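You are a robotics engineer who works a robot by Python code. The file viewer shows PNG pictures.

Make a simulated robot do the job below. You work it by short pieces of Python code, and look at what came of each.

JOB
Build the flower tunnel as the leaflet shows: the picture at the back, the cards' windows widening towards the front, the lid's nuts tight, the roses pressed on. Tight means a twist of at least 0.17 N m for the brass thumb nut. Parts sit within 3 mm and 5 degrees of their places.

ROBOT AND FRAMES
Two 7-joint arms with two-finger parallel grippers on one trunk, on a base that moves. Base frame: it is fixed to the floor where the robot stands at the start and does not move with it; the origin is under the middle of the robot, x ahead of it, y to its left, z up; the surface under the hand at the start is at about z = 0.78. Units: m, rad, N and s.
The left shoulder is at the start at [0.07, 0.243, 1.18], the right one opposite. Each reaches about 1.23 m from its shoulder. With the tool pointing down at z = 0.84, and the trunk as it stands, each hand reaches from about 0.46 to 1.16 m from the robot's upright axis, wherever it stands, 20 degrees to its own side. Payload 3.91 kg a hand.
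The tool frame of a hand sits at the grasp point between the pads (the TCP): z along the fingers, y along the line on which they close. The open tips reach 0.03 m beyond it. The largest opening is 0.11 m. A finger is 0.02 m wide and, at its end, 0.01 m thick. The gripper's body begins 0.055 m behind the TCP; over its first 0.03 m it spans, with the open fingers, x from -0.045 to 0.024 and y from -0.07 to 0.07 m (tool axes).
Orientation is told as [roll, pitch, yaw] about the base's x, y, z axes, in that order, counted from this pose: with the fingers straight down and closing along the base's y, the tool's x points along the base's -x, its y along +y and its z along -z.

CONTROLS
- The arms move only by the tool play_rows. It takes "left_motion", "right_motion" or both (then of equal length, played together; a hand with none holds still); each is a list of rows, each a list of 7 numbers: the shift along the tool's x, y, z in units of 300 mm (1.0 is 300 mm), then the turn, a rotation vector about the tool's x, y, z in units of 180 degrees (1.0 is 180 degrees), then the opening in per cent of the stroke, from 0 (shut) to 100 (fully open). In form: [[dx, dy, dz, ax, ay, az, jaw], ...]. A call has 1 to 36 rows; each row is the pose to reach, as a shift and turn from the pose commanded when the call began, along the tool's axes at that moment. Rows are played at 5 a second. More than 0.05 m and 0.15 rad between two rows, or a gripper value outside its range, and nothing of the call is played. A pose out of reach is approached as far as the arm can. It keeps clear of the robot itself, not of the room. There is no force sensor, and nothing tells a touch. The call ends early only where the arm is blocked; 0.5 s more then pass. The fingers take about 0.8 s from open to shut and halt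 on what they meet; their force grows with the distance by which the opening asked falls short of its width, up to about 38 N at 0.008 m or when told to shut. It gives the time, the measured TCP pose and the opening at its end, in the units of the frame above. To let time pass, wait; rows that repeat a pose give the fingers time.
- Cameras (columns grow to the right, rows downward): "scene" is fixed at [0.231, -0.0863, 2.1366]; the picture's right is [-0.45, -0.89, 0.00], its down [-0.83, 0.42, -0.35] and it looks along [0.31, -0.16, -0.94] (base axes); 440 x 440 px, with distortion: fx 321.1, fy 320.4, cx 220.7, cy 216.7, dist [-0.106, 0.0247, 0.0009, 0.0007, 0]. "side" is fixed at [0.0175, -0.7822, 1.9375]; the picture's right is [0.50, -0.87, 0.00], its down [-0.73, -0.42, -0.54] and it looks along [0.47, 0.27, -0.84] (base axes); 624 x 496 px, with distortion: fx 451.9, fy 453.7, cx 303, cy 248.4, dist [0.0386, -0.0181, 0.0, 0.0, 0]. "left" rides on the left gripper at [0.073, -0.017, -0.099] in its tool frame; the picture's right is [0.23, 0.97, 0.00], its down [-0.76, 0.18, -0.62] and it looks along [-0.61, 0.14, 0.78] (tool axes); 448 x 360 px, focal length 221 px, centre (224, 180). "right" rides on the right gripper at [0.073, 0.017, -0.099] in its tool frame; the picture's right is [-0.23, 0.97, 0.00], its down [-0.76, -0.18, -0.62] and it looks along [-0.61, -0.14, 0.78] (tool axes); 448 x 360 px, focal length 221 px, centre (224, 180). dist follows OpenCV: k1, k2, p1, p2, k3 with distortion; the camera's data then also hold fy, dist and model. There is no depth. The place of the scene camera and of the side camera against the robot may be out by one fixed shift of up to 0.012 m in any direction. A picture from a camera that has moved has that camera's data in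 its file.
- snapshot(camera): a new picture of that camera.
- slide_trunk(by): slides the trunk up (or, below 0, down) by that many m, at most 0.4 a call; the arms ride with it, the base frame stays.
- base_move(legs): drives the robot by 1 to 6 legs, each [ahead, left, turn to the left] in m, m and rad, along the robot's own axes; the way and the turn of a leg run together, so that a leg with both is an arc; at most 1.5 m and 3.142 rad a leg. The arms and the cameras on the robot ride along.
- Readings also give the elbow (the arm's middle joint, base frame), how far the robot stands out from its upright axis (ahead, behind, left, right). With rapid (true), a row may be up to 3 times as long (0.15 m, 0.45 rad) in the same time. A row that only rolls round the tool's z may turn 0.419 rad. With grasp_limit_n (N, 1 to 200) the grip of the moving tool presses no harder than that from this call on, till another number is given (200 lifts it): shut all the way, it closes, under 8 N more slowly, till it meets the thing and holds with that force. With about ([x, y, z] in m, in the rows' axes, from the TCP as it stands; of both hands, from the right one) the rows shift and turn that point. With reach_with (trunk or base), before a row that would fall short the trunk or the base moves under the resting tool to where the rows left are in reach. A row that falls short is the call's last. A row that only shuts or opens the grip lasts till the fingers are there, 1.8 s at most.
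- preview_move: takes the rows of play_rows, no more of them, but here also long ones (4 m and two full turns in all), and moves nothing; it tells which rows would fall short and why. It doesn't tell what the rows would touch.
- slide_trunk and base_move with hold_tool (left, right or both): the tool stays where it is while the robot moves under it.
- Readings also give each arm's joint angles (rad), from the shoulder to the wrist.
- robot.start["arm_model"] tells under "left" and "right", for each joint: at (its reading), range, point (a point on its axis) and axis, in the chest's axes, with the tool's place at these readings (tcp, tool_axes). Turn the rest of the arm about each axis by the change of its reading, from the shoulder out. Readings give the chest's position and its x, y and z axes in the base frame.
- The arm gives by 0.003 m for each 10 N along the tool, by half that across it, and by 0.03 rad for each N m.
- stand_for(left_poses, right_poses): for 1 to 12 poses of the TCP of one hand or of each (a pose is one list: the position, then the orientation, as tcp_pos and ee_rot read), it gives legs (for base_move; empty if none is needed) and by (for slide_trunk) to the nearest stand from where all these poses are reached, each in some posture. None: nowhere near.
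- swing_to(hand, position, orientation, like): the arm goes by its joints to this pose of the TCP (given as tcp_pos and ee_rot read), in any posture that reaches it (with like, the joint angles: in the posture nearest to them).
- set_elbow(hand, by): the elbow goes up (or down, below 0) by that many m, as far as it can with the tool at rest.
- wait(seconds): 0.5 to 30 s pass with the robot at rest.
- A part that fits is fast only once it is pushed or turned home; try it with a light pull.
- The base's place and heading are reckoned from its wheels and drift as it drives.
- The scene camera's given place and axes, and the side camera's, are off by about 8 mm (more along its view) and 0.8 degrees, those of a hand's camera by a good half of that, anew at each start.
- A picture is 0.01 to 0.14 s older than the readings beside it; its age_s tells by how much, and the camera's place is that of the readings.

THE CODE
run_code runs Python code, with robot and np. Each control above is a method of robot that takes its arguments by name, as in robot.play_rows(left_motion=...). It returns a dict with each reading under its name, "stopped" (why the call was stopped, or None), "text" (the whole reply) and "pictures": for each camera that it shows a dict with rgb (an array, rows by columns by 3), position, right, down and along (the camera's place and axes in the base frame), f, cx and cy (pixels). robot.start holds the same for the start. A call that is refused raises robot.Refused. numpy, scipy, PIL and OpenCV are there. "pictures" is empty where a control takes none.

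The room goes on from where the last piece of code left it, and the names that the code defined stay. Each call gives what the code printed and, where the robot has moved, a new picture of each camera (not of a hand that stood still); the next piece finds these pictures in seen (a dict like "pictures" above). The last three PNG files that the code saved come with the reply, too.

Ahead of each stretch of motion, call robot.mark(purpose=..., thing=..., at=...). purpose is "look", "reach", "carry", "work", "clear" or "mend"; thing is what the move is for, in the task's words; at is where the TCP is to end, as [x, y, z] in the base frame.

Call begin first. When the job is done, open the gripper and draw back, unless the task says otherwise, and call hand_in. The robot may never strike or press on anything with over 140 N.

Request:
begin()

```text
The code runs in /workdir/runs/start0.
time_s: 0.0
left_tcp_pos: [0.8338, -0.0549, 1.1249]
left_ee_rot: [0.002, 0.001, 0.0]
left_finger_gap: 0.1101
left_joint angles: [1.639, 0.328, -1.398, 1.473, -1.531, 1.765, -1.988]
left_elbow: [0.592, 0.384, 1.2194]
right_tcp_pos: [0.4987, -0.6183, 1.1313]
right_ee_rot: [0.001, 0.002, 0.0]
right_finger_gap: 0.1099
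right_joint angles: [0.756, 1.819, -0.576, 2.112, -1.321, 1.635, -2.747]
right_elbow: [0.0153, -0.7721, 1.2866]
trunk travel left (down, up): [-0.625, 0.315]
robot x, y, heading: [0.004, 0.0004, -0.001]
stands out: [0.892, 0.27, 0.464, 0.865]
chest position: [0.0079, -0.005, 1.18]
chest axes: [[1.0, 0.0, -0.0078], [0.0, 1.0, 0.0042], [0.0078, -0.0042, 1.0]]
at 0 s; pictures: scene, right, left, side
```

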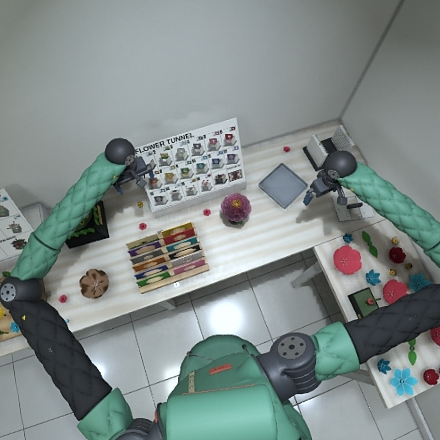

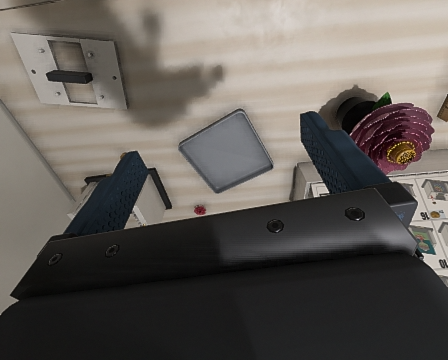

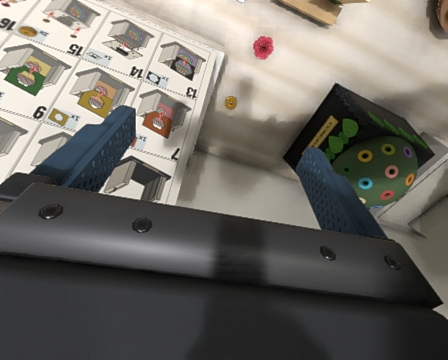

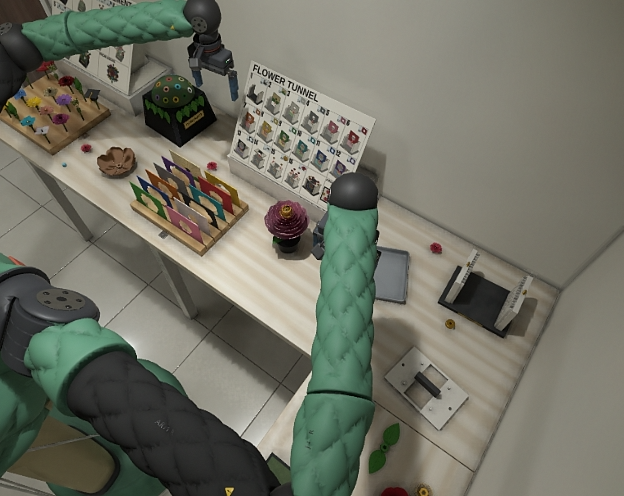

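```python
import numpy as np, cv2, json
from PIL import Image
S=robot.start
print(S.keys())
print(S['text'])
for k,v in S.items():
    if k not in('pictures','text'): print(k, v)
for k,p in S['pictures'].items():
    print(k,{a:(b if a!='rgb' else b.shape) for a,b in p.items()})
def crop(p,x0,y0,x1,y1,s,name):
    im=p['rgb'] if isinstance(p,dict) else p
    c=im[y0:y1,x0:x1]
    c=cv2.resize(c,None,fx=s,fy=s,interpolation=cv2.INTER_CUBIC)
    Image.fromarray(c).save(name)
P=S['pictures']
crop(P['side'],215,50,390,220,6,'a.png')
crop(P['scene'],110,100,300,310,5,'b.png')
crop(P['left'],0,0,448,360,2.5,'c.png')
```

```text
dict_keys(['stopped', 'text', 'time_s', 'left_tcp_pos', 'left_ee_rot', 'left_finger_gap', 'left_joint angles', 'left_elbow', 'right_tcp_pos', 'right_ee_rot', 'right_finger_gap', 'right_joint angles', 'right_elbow', 'trunk travel left (down, up)', 'robot x, y, heading', 'stands out', 'chest position', 'chest axes', 'pictures', 'arm_model'])
time_s: 0.0
left_tcp_pos: [0.8338, -0.0549, 1.1249]
left_ee_rot: [0.002, 0.001, 0.0]
left_finger_gap: 0.1101
left_joint angles: [1.639, 0.328, -1.398, 1.473, -1.531, 1.765, -1.988]
left_elbow: [0.592, 0.384, 1.2194]
right_tcp_pos: [0.4987, -0.6183, 1.1313]
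right_ee_rot: [0.001, 0.002, 0.0]
right_finger_gap: 0.1099
right_joint angles: [0.756, 1.819, -0.576, 2.112, -1.321, 1.635, -2.747]
right_elbow: [0.0153, -0.7721, 1.2866]
trunk travel left (down, up): [-0.625, 0.315]
robot x, y, heading: [0.004, 0.0004, -0.001]
stands out: [0.892, 0.27, 0.464, 0.865]
chest position: [0.0079, -0.005, 1.18]
chest axes: [[1.0, 0.0, -0.0078], [0.0, 1.0, 0.0042], [0.0078, -0.0042, 1.0]]
stopped None
time_s 0.0
left_tcp_pos [0.8338, -0.0549, 1.1249]
left_ee_rot [0.002, 0.001, 0.0]
left_finger_gap 0.1101
left_joint angles [1.639, 0.328, -1.398, 1.473, -1.531, 1.765, -1.988]
left_elbow [0.592, 0.384, 1.2194]
right_tcp_pos [0.4987, -0.6183, 1.1313]
right_ee_rot [0.001, 0.002, 0.0]
right_finger_gap 0.1099
right_joint angles [0.756, 1.819, -0.576, 2.112, -1.321, 1.635, -2.747]
right_elbow [0.0153, -0.7721, 1.2866]
trunk travel left (down, up) [-0.625, 0.315]
robot x, y, heading [0.004, 0.0004, -0.001]
stands out [0.892, 0.27, 0.464, 0.865]
chest position [0.0079, -0.005, 1.18]
chest axes [[1.0, 0.0, -0.0078], [0.0, 1.0, 0.0042], [0.0078, -0.0042, 1.0]]
arm_model {'left': {'at': [1.63817, 0.32847, -1.39871, 1.47323, -1.53065, 1.76418, -1.98758], 'range': [[-1.15192, 2.96706], [-0.40143, 2.56563], [-2.56563, 2.56563], [0.03491, 2.51327], [-2.86234, 2.86234], [-2.00713, 2.00713], [-3.00197, 3.00197]], 'point': [[0.0607, 0.1608, 0.0005], [0.0607, 0.2475, 0.0002], [0.2139, 0.2998, 0.0115], [0.5825, 0.3875, 0.0452], [0.6793, 0.2597, 0.0798], [0.8132, -0.0444, 0.1491], [0.814, -0.0448, 0.0941]], 'axis': [[0.0, -1.0, 0.0042], [-0.0751, 0.0042, 0.9972], [-0.9439, -0.3229, -0.0697], [0.129, -0.1662, -0.9776], [-0.3945, 0.8959, -0.2044], [0.9142, 0.4051, 0.0108], [-0.0149, 0.0071, 0.9999]], 'slides': [False, False, False, False, False, False, False], 'tcp': [0.816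, -0.0458, -0.0408], 'tool_axes': [[-0.9999, -0.0002, -0.0149], [-0.0001, 1.0, -0.0071], [0.0149, -0.0071, -0.9999]]}, 'right': {'at': [0.75538, 1.81951, -0.57666, 2.11255, -1.32121, 1.63607, -2.74697], 'range': [[-1.15192, 2.96706], [-0.40143, 2.56563], [-2.56563, 2.56563], [0.03491, 2.51327], [-2.86234, 2.86234], [-2.00713, 2.00713], [-3.00197, 3.00197]], 'point': [[0.0607, -0.1509, 0.0019], [0.0607, -0.2375, 0.0022], [0.0331, -0.3947, 0.0317], [0.0047, -0.7662, 0.108], [0.1648, -0.7381, 0.1297], [0.4771, -0.6073, 0.1554], [0.4779, -0.6077, 0.1004]], 'axis': [[0.0, -1.0, 0.0042], [-0.7227, -0.0029, -0.6912], [-0.1702, -0.9685, 0.1819], [-0.1675, 0.2104, 0.9632], [0.9197, 0.3851, 0.0759], [-0.3854, 0.9227, -0.0122], [0.0145, -0.0071, -0.9999]], 'slides': [False, False, False, False, False, False, False], 'tcp': [0.4798, -0.6087, -0.0346], 'tool_axes': [[-0.9999, -0.0012, -0.0145], [-0.0011, 1.0, -0.0071], [0.0145, -0.0071, -0.9999]]}}
scene {'position': array([ 0.231 , -0.0863,  2.1366]), 'right': array([-0.4523, -0.8919,  0.    ]), 'down': array([-0.8348,  0.4233, -0.352 ]), 'along': array([ 0.3139, -0.1592, -0.936 ]), 'f': 321.1, 'cx': 220.7, 'cy': 216.7, 'fy': 320.4, 'dist': array([-0.106 ,  0.0247,  0.0009,  0.0007,  0.    ]), 'model': 'radial', 'age_s': 0.075, 'rgb': (440, 440, 3)}
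right {'position': array([ 0.4257, -0.5995,  1.2307]), 'right': array([0.2253, 0.9743, 0.001 ]), 'down': array([ 0.763 , -0.177 ,  0.6216]), 'along': array([ 0.6058, -0.1392, -0.7834]), 'f': 221.3, 'cx': 224.0, 'cy': 180.0, 'age_s': 0.039, 'rgb': (360, 448, 3)}
left {'position': array([ 0.7604, -0.0732,  1.2235]), 'right': array([-0.2264,  0.974 ,  0.0017]), 'down': array([0.762 , 0.176 , 0.6232]), 'along': array([ 0.6068,  0.1423, -0.7821]), 'f': 221.3, 'cx': 224.0, 'cy': 180.0, 'age_s': 0.042, 'rgb': (360, 448, 3)}
side {'position': array([ 0.0175, -0.7822,  1.9375]), 'right': array([ 0.4959, -0.8684,  0.    ]), 'down': array([-0.7305, -0.4172, -0.5407]), 'along': array([ 0.4695,  0.2681, -0.8412]), 'f': 451.9, 'cx': 303.0, 'cy': 248.4, 'fy': 453.7, 'dist': array([ 0.0386, -0.0181,  0.    ,  0.    ,  0.    ]), 'model': 'radial', 'age_s': 0.081, 'rgb': (496, 624, 3)}
at 0 s; pictures: a.png, b.png, c.png
```

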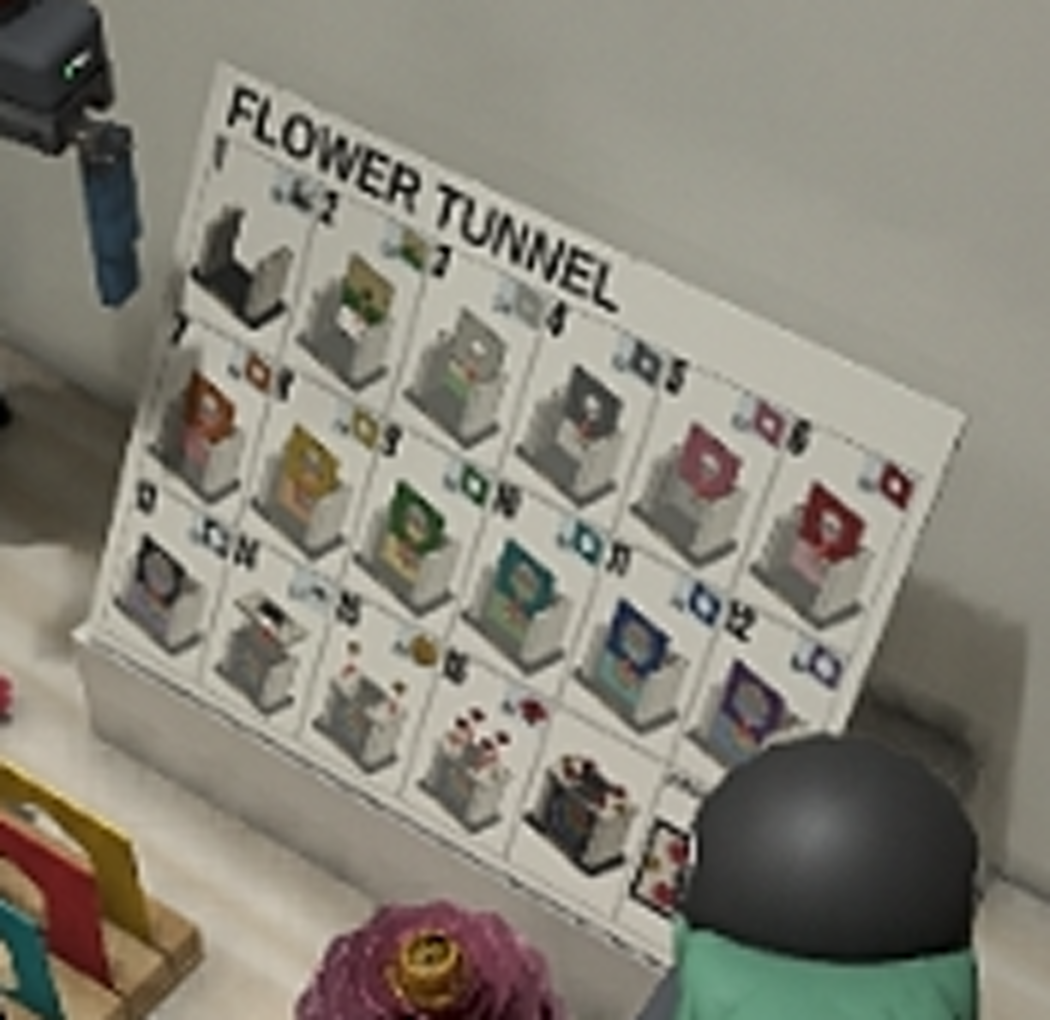

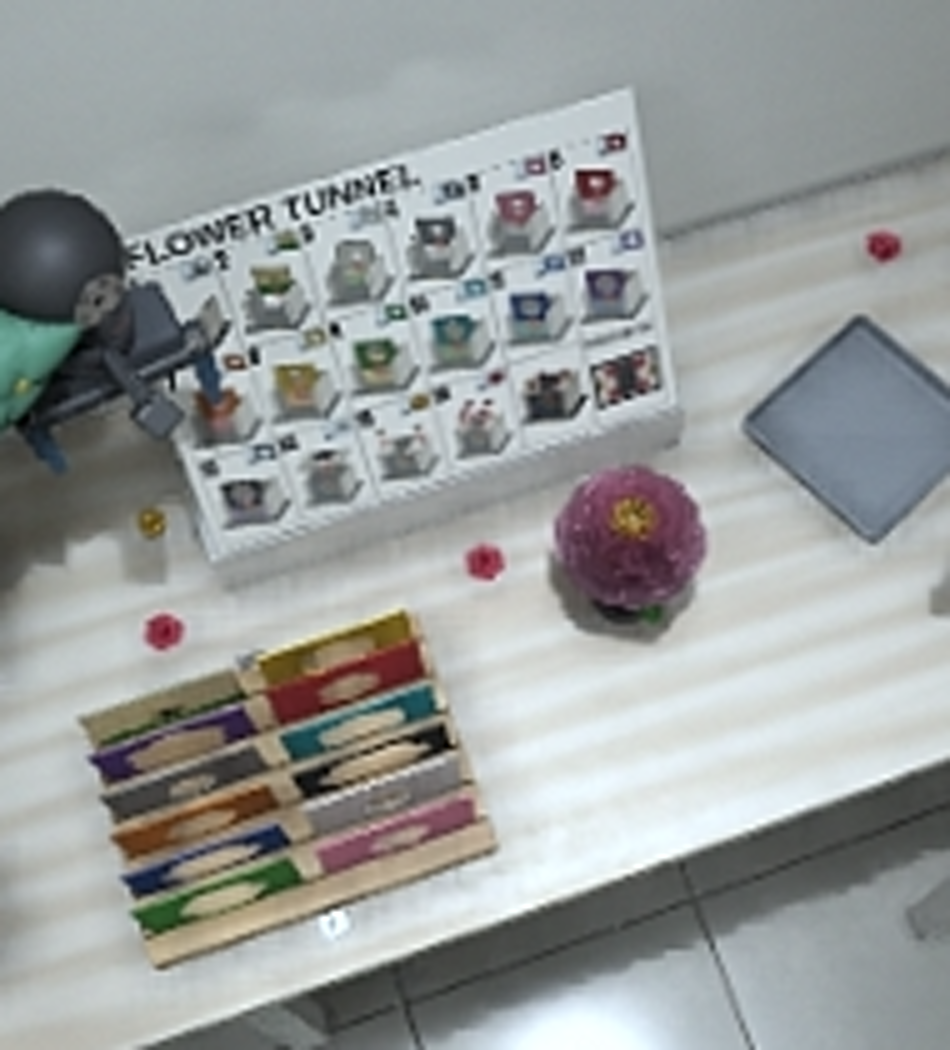

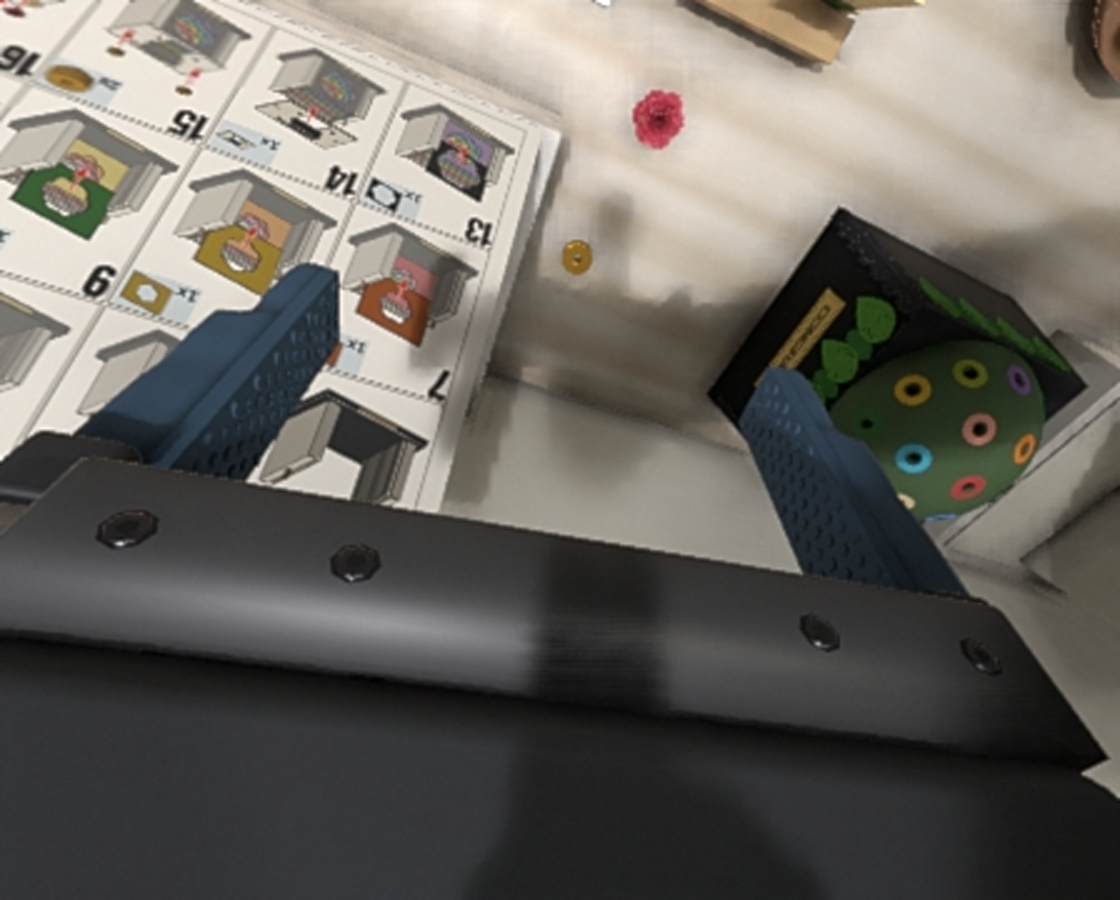

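```python
crop(P['side'],370,220,560,440,5,'a.png')
crop(P['side'],70,120,270,270,6,'b.png')
crop(P['right'],0,0,448,260,3,'c.png')
```

```text
at 0 s; pictures: a.png, b.png, c.png
```

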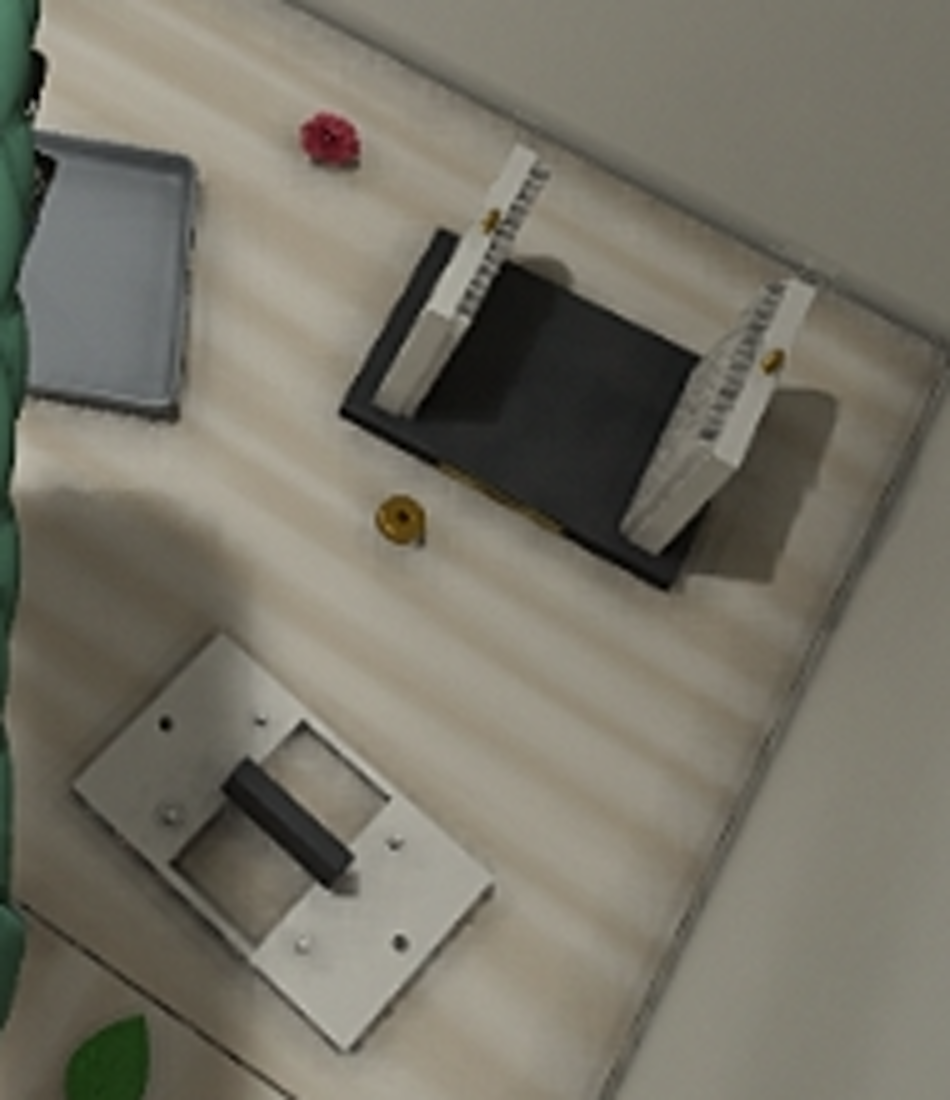

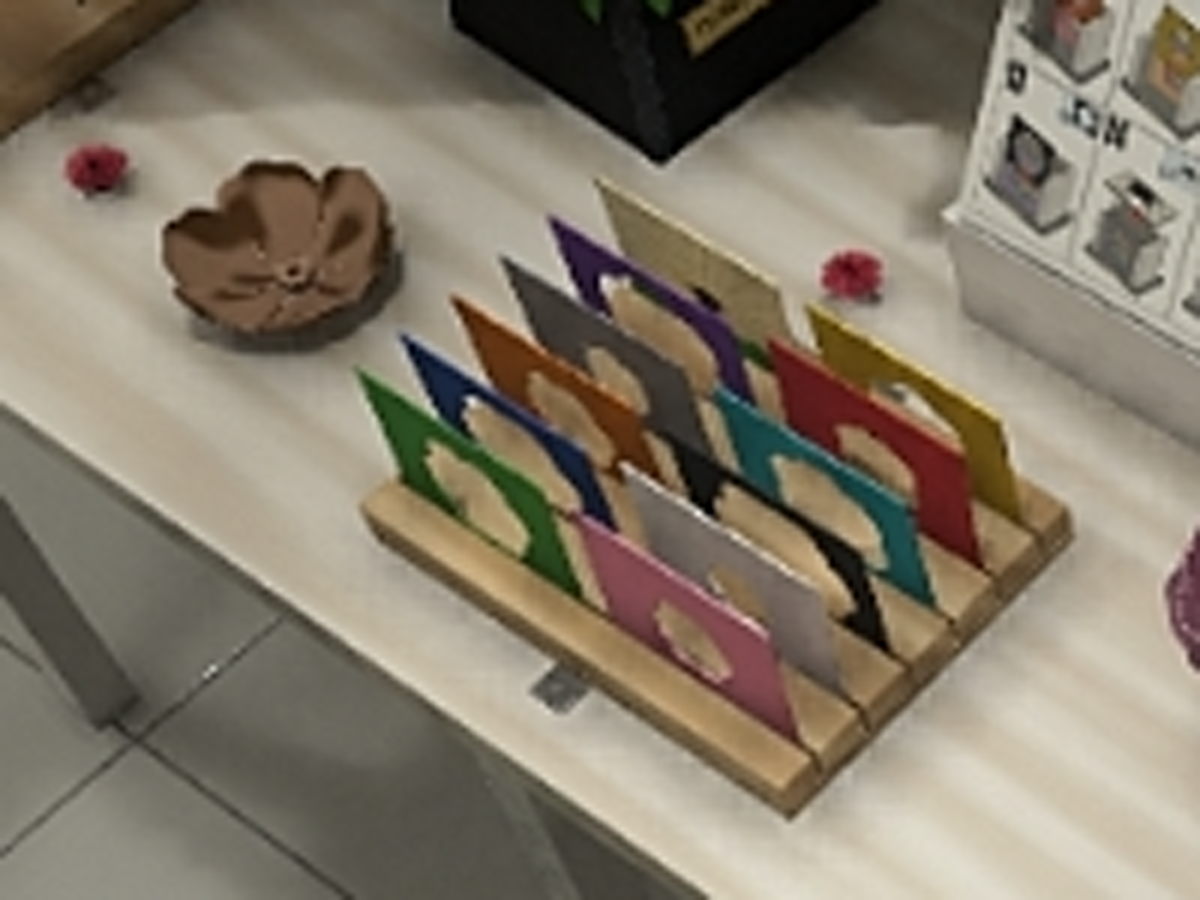

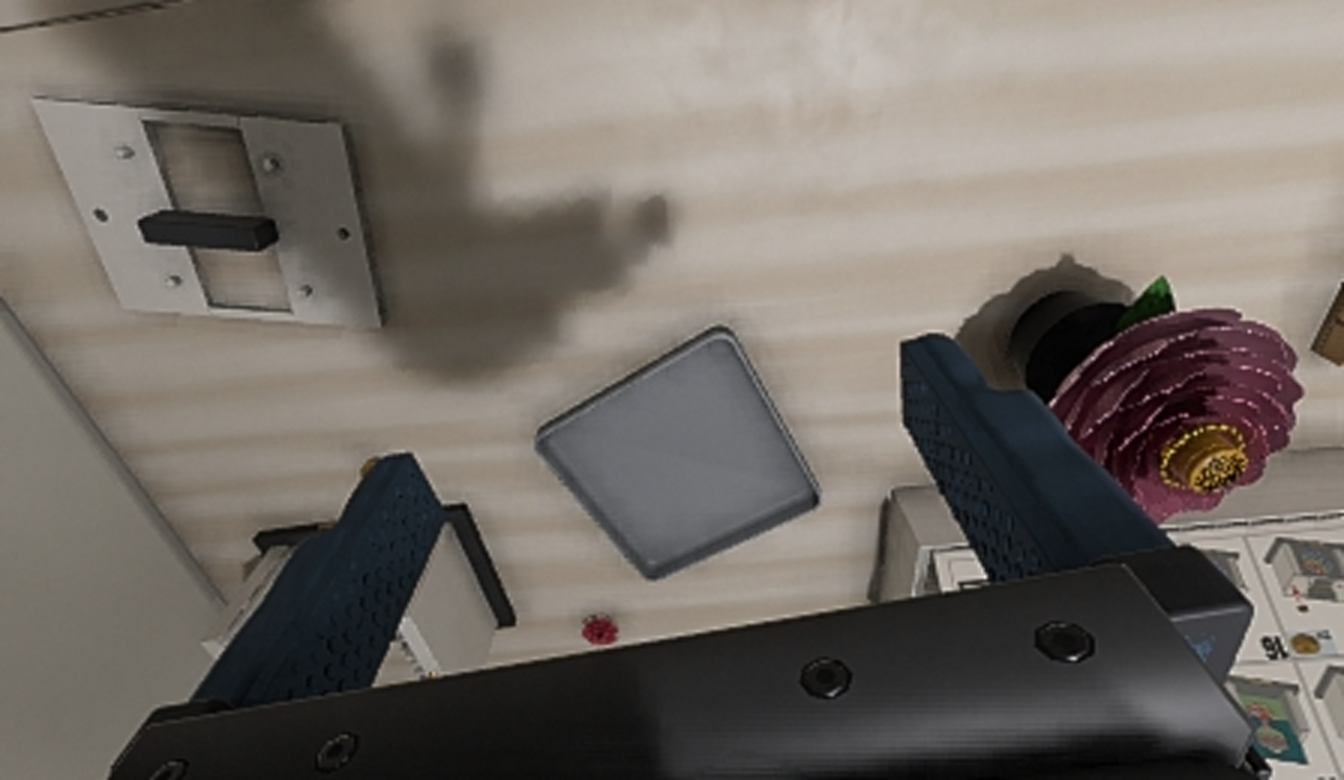

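```python
crop(P['scene'],0,80,440,440,3,'a.png')
crop(P['side'],0,0,624,496,2.2,'b.png')
crop(P['scene'],270,110,440,260,7,'c.png')
```

```text
at 0 s; pictures: a.png, b.png, c.png
```

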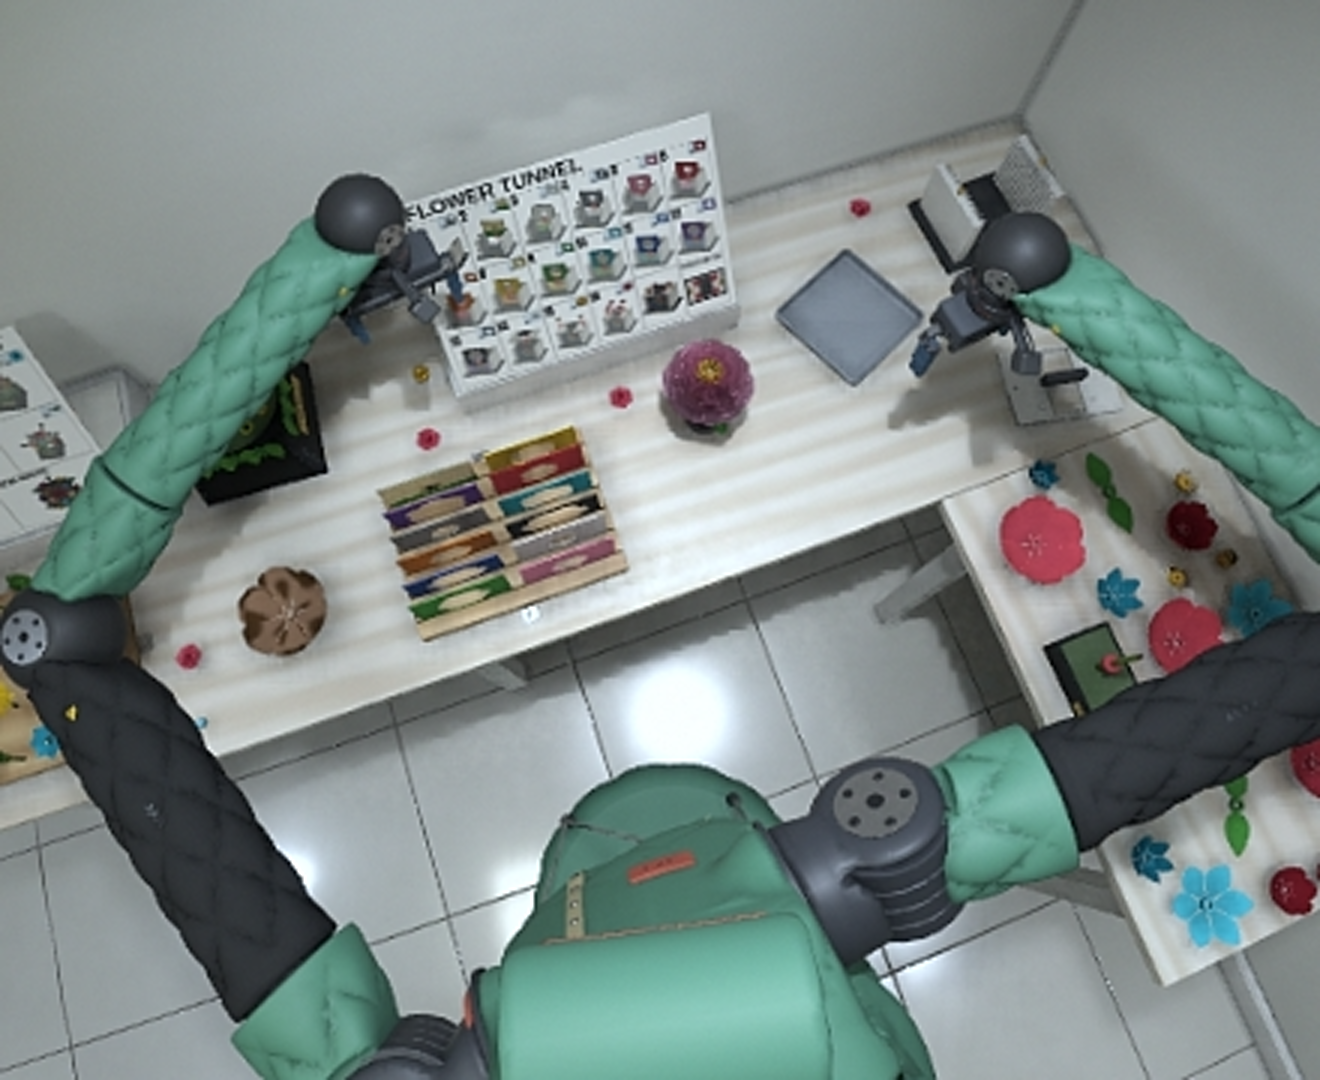

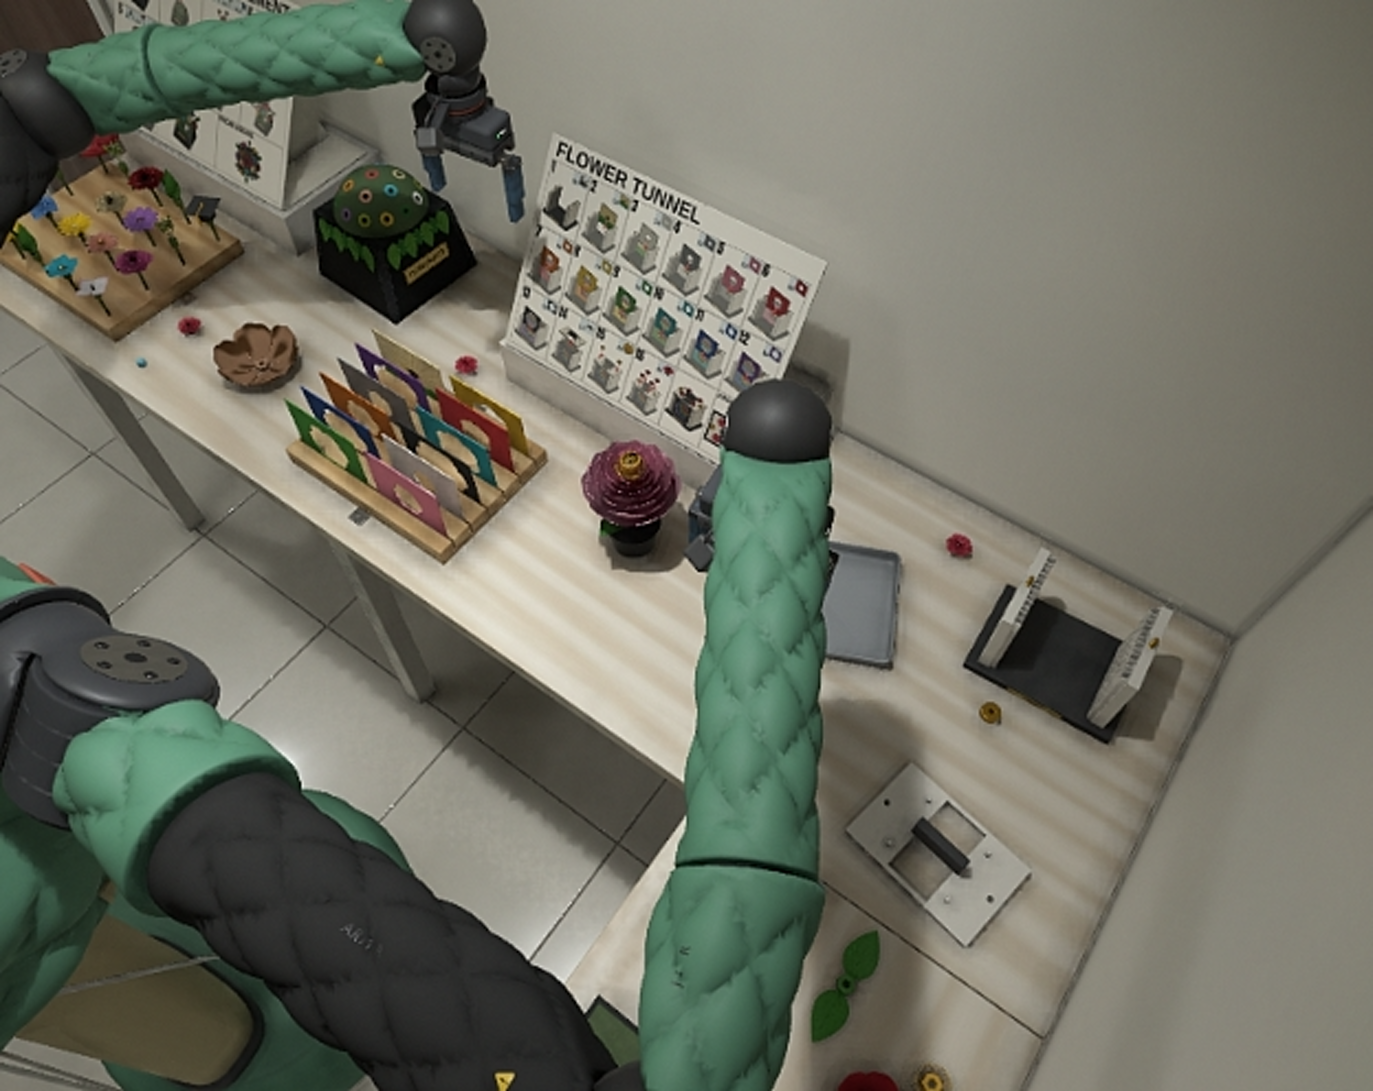

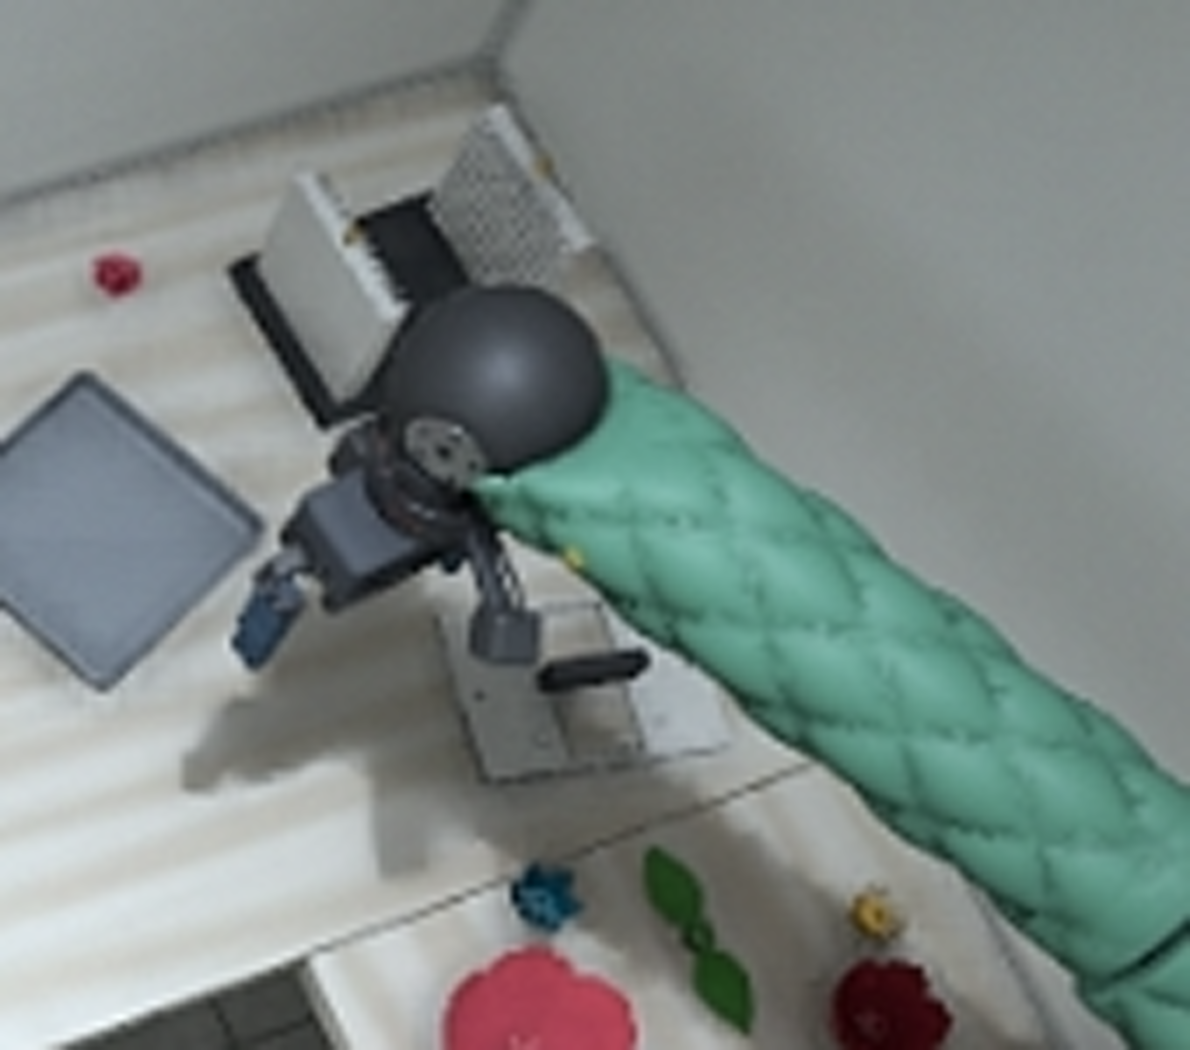

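```python
from scipy.spatial.transform import Rotation as Rot
from scipy.optimize import least_squares
np.set_printoptions(precision=4,suppress=True,linewidth=160)
def camR(p): return np.array([p['right'],p['down'],p['along']])
def camK(p): return np.array([[p['f'],0,p['cx']],[0,p.get('fy',p['f']),p['cy']],[0,0,1.]])
def camD(p): return np.array(p.get('dist',np.zeros(5)),float)
def proj(p,X):
    X=np.atleast_2d(np.array(X,float)); Y=(X-p['position'])@camR(p).T
    uv,_=cv2.projectPoints(Y,np.zeros(3),np.zeros(3),camK(p),camD(p))
    return uv.reshape(-1,2)
def ray(p,uv):
    n=cv2.undistortPointsIter(np.array(uv,float).reshape(-1,1,2),camK(p),camD(p),None,None,(3,50,1e-9)).reshape(-1,2)
    d=np.c_[n,np.ones(len(n))]@camR(p)
    return d/np.linalg.norm(d,axis=1,keepdims=True)
def onz(p,uv,z):
    d=ray(p,uv); t=(z-p['position'][2])/d[:,2]
    return p['position']+d*t[:,None]
def tri(obs):
    A=np.zeros((3,3));b=np.zeros(3)
    for p,uv in obs:
        d=ray(p,uv)[0];M=np.eye(3)-np.outer(d,d);A+=M;b+=M@p['position']
    X=np.linalg.solve(A,b)
    return X,[np.round(proj(p,X)[0]-uv,1) for p,uv in obs]
def cp(x0,y0,s,u,v): return np.array([x0+(u+.5)/s-.5,y0+(v+.5)/s-.5])
sc,sd,L0,R0=P['scene'],P['side'],P['left'],P['right']
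pts={
'rose_frame':[(sc,cp(270,110,7,117,274)),(sd,cp(370,220,5,330,139)),(R0,cp(0,0,3,600,629))],
'rose_leaf':[(sc,cp(110,100,5,164,631)),(sd,cp(70,120,6,852,273)),(L0,cp(0,0,2.5,659,118))],
'rose_far':[(sc,cp(0,80,3,189,656)),(sd,cp(70,120,6,97,167))],
'nutL':[(sc,cp(110,100,5,151,521)),(L0,cp(0,0,2.5,577,257))],
'studL':[(sc,cp(270,110,7,353,234)),(sd,cp(370,220,5,491,220))],
'studR':[(sc,cp(270,110,7,542,167)),(sd,cp(370,220,5,772,361))],
'baseBL':[(sc,cp(270,110,7,228,268)),(sd,cp(370,220,5,441,229)),(R0,cp(0,0,3,514,622))],
'baseFL':[(sc,cp(270,110,7,325,424)),(sd,cp(370,220,5,341,410)),(R0,cp(0,0,3,466,506))],
'lidFL':[(sc,cp(270,110,7,484,780)),(sd,cp(370,220,5,74,787)),(R0,cp(0,0,3,342,123))],
'lidFR':[(sc,cp(270,110,7,733,744)),(sd,cp(370,220,5,345,1049)),(R0,cp(0,0,3,34,98))],
'holeL':[(sc,cp(270,110,7,480,694)),(sd,cp(370,220,5,166,723)),(R0,cp(0,0,3,343,233))],
'greenTL':[(sc,cp(110,100,5,133,912)),(sd,cp(70,120,6,357,368))],
'picTL':[(sc,cp(110,100,5,79,719)),(sd,cp(70,120,6,597,179))],
'yelTR':[(sc,cp(110,100,5,405,609)),(sd,cp(70,120,6,1000,418))],
'pinkTR':[(sc,cp(110,100,5,472,795)),(sd,cp(70,120,6,767,633))],
'dahlia':[(sc,cp(110,100,5,631,515)),(sd,cp(215,50,6,428,960)),(R0,cp(0,0,3,1217,468))],
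'leafTR':[(sc,cp(110,100,5,633,87)),(sd,cp(215,50,6,966,415))],
}
for k,o in pts.items(): print(k,*tri(o))
print('rose mid',onz(sc,cp(110,100,5,485,562),0.795))
print('nutR',onz(sd,cp(370,220,5,401,517),0.79))
print('corner',onz(sd,cp(370,220,5,945,345),0.78),onz(sc,cp(270,110,7,485,65),0.78))
print('wall right',onz(sd,cp(370,220,5,608,1095),0.78),'wall back',onz(sd,cp(370,220,5,285,0),0.78))
print('table inner corner',onz(sc,cp(0,80,3,945,500),0.78),onz(sc,cp(0,80,3,215,755),0.78),onz(sc,cp(0,80,3,1165,983),0.78))
```

```text
rose_frame [ 0.8534 -0.7641  0.7945] [array([0.3, 0. ]), array([0.5, 0.9]), array([1.5, 0.6])]
rose_leaf [0.7974 0.0127 0.7949] [array([0.8, 0.2]), array([ 2.1, -0.4]), array([ 5.3, -0.8])]
rose_far [0.6501 0.4465 0.7903] [array([0.1, 1.4]), array([ 1.4, -1. ])]
nutL [ 0.9126 -0.0182  0.7737] [array([ 1.4, -0.1]), array([2.5, 1.8])]
studL [ 0.755  -0.8537  0.9214] [array([ 0. , -0.3]), array([-0.4,  0.4])]
studR [ 0.7455 -1.0006  0.9191] [array([ 0.1, -0.6]), array([-0.9,  0.7])]
baseBL [ 0.8258 -0.8403  0.7934] [array([ 0.4, -0.5]), array([-0.4,  1. ]), array([1.2, 0.2])]
baseFL [ 0.6894 -0.8306  0.7939] [array([ 0.1, -0.3]), array([-0.2,  0. ]), array([ 0.1, -0.5])]
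lidFL [ 0.4275 -0.7902  0.7814] [array([ 0.4, -1. ]), array([0.6, 0.3]), array([ 2., -3.])]
lidFR [ 0.3753 -0.9532  0.7834] [array([-0.4, -1.5]), array([0.3, 0.7]), array([-0.7, -4.6])]
holeL [ 0.4784 -0.817   0.7906] [array([ 0.2, -1.1]), array([0.4, 0. ]), array([ 1. , -3.3])]
greenTL [0.5485 0.1174 0.9023] [array([0.1, 0.9]), array([ 1. , -0.7])]
picTL [0.7131 0.0994 0.8992] [array([0.1, 1. ]), array([ 1. , -0.8])]
yelTR [ 0.6809 -0.1765  0.9006] [array([0. , 0.5]), array([ 0.5, -0.5])]
pinkTR [ 0.5159 -0.1577  0.9043] [array([0. , 0.4]), array([ 0.4, -0.3])]
dahlia [ 0.6576 -0.3691  0.9481] [array([-0.4, -0.2]), array([2.1, 0.5]), array([ 4.2, -2.1])]
leafTR [ 0.9025 -0.493   1.1353] [array([-0. ,  0.4]), array([ 0.4, -0.4])]
rose mid [[ 0.7297 -0.2682  0.795 ]]
nutR [[ 0.6473 -0.8821  0.79  ]]
corner [[ 0.9072 -1.1138  0.78  ]] [[ 0.8961 -1.1178  0.78  ]]
wall right [[ 0.4204 -1.0675  0.78  ]] wall back [[ 0.9512 -0.6995  0.78  ]]
table inner corner [[ 0.3745 -0.6228  0.78  ]] [[0.5143 0.4585 0.78  ]] [[-0.3134 -0.5378  0.78  ]]
at 0 s; pictures: none, as the robot has not moved
```

```python
import time, pickle
RD=np.diag([-1.,1,-1])
def Rof(rpy): return Rot.from_euler('xyz',rpy).as_matrix()@RD
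def rpyof(R): return Rot.from_matrix(R@RD).as_euler('xyz')
def Ryaw(deg): return Rof([0,0,np.radians(deg)])
def meas(r,h): return np.array(r[h+'_tcp_pos'],float),Rof(r[h+'_ee_rot'])
CMD={h:list(meas(S,h))+[100.] for h in('left','right')}
LAST=S
def row(h,p,R,j):
    p0,R0_,_=CMD[h]
    return [float(v) for v in list(R0_.T@(np.array(p)-p0)/0.3)+list(Rot.from_matrix(R0_.T@R).as_rotvec()/np.pi)+[j]]
for name,p,y in [('pic',[0.705,0.04,0.91],-97),('pink',[0.523,-0.098,0.91],-97),('pinkup',[0.523,-0.098,1.03],-97),('slotback',[0.80,-0.93,1.05],-94),('slotback2',[0.80,-0.93,0.93],-94),('studR',[0.7455,-1.0,0.94],-94),('studRup',[0.7455,-1.0,1.0],-94),('rosefar',[0.65,0.4465,0.81],-60),('nutL',[0.9126,-0.018,0.81],-90),('roseframe',[0.853,-0.764,0.81],-90),('lid',[0.45,-0.88,0.83],-110)]:
    r=robot.preview_move(right_motion=[row('right',p,Ryaw(y),100)])
    print(name,r['text'])
r=robot.preview_move(left_motion=[row('left',[0.42,0.72,1.13],Ryaw(30),100)]);print(r['text'])
```

```text
pic every row is in reach
pink every row is in reach
pinkup every row is in reach
slotback every row is in reach
slotback2 every row is in reach
studR every row is in reach
studRup every row is in reach
rosefar every row is in reach
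nutL right hand would fall short: row 1 (row 1: the arm would meet the other arm; short by 0.185 m and 0.367 rad; another posture of the arm reaches the last pose; with reach_with the robot looks for a place from which the rows are in reach)
roseframe every row is in reach
lid every row is in reach
every row is in reach
at 0 s; pictures: scene, side
```

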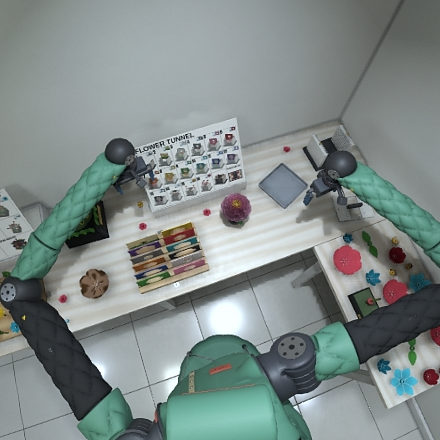

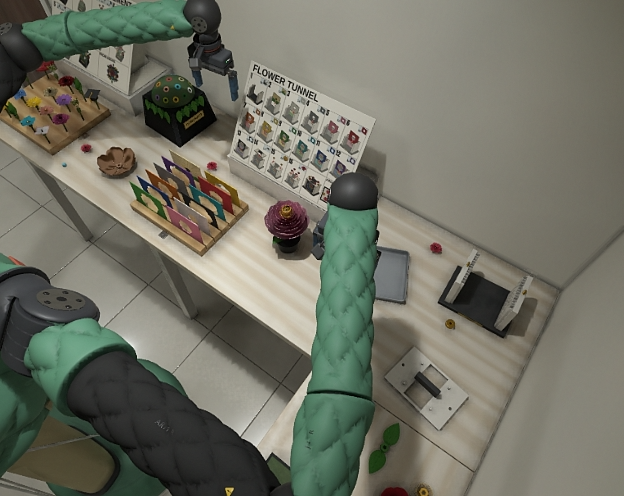

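```python
def snap(cam,n=6):
    acc=None
    for i in range(n):
        r=robot.snapshot(camera=cam); p=r['pictures'][cam]
        acc=p['rgb'].astype(np.float32) if acc is None else acc+p['rgb']
    q=dict(p); q['f32']=acc/n; q['rgb']=np.clip(acc/n+.5,0,255).astype(np.uint8); q['reading']={k:v for k,v in r.items() if k not in('pictures','text')}
    return q
t=time.time()
A0={c:snap(c,8) for c in('scene','side','left','right')}
print(time.time()-t, A0['left']['reading'])
def rect(p,O,ex,ey,w,h,res,name=None):
    u=np.arange(0,w,res);v=np.arange(0,h,res)
    U,V=np.meshgrid(u,v)
    X=np.array(O)+U[...,None]*np.array(ex)+V[...,None]*np.array(ey)
    uv=proj(p,X.reshape(-1,3)).reshape(len(v),len(u),2).astype(np.float32)
    im=cv2.remap(p['rgb'],uv[...,0],uv[...,1],cv2.INTER_CUBIC)
    if name: Image.fromarray(im).save(name)
    return im
im=A0['left']['rgb'][0:210,0:230][::-1,::-1].copy()
crop(im,0,0,230,210,5,'a.png')
crop(A0['side'],425,235,545,345,10,'b.png')
crop(A0['scene'],185,150,255,200,16,'c.png')
```

```text
15.640116930007935 {'stopped': None, 'taken': ''}
at 0 s; pictures: a.png, b.png, c.png
```

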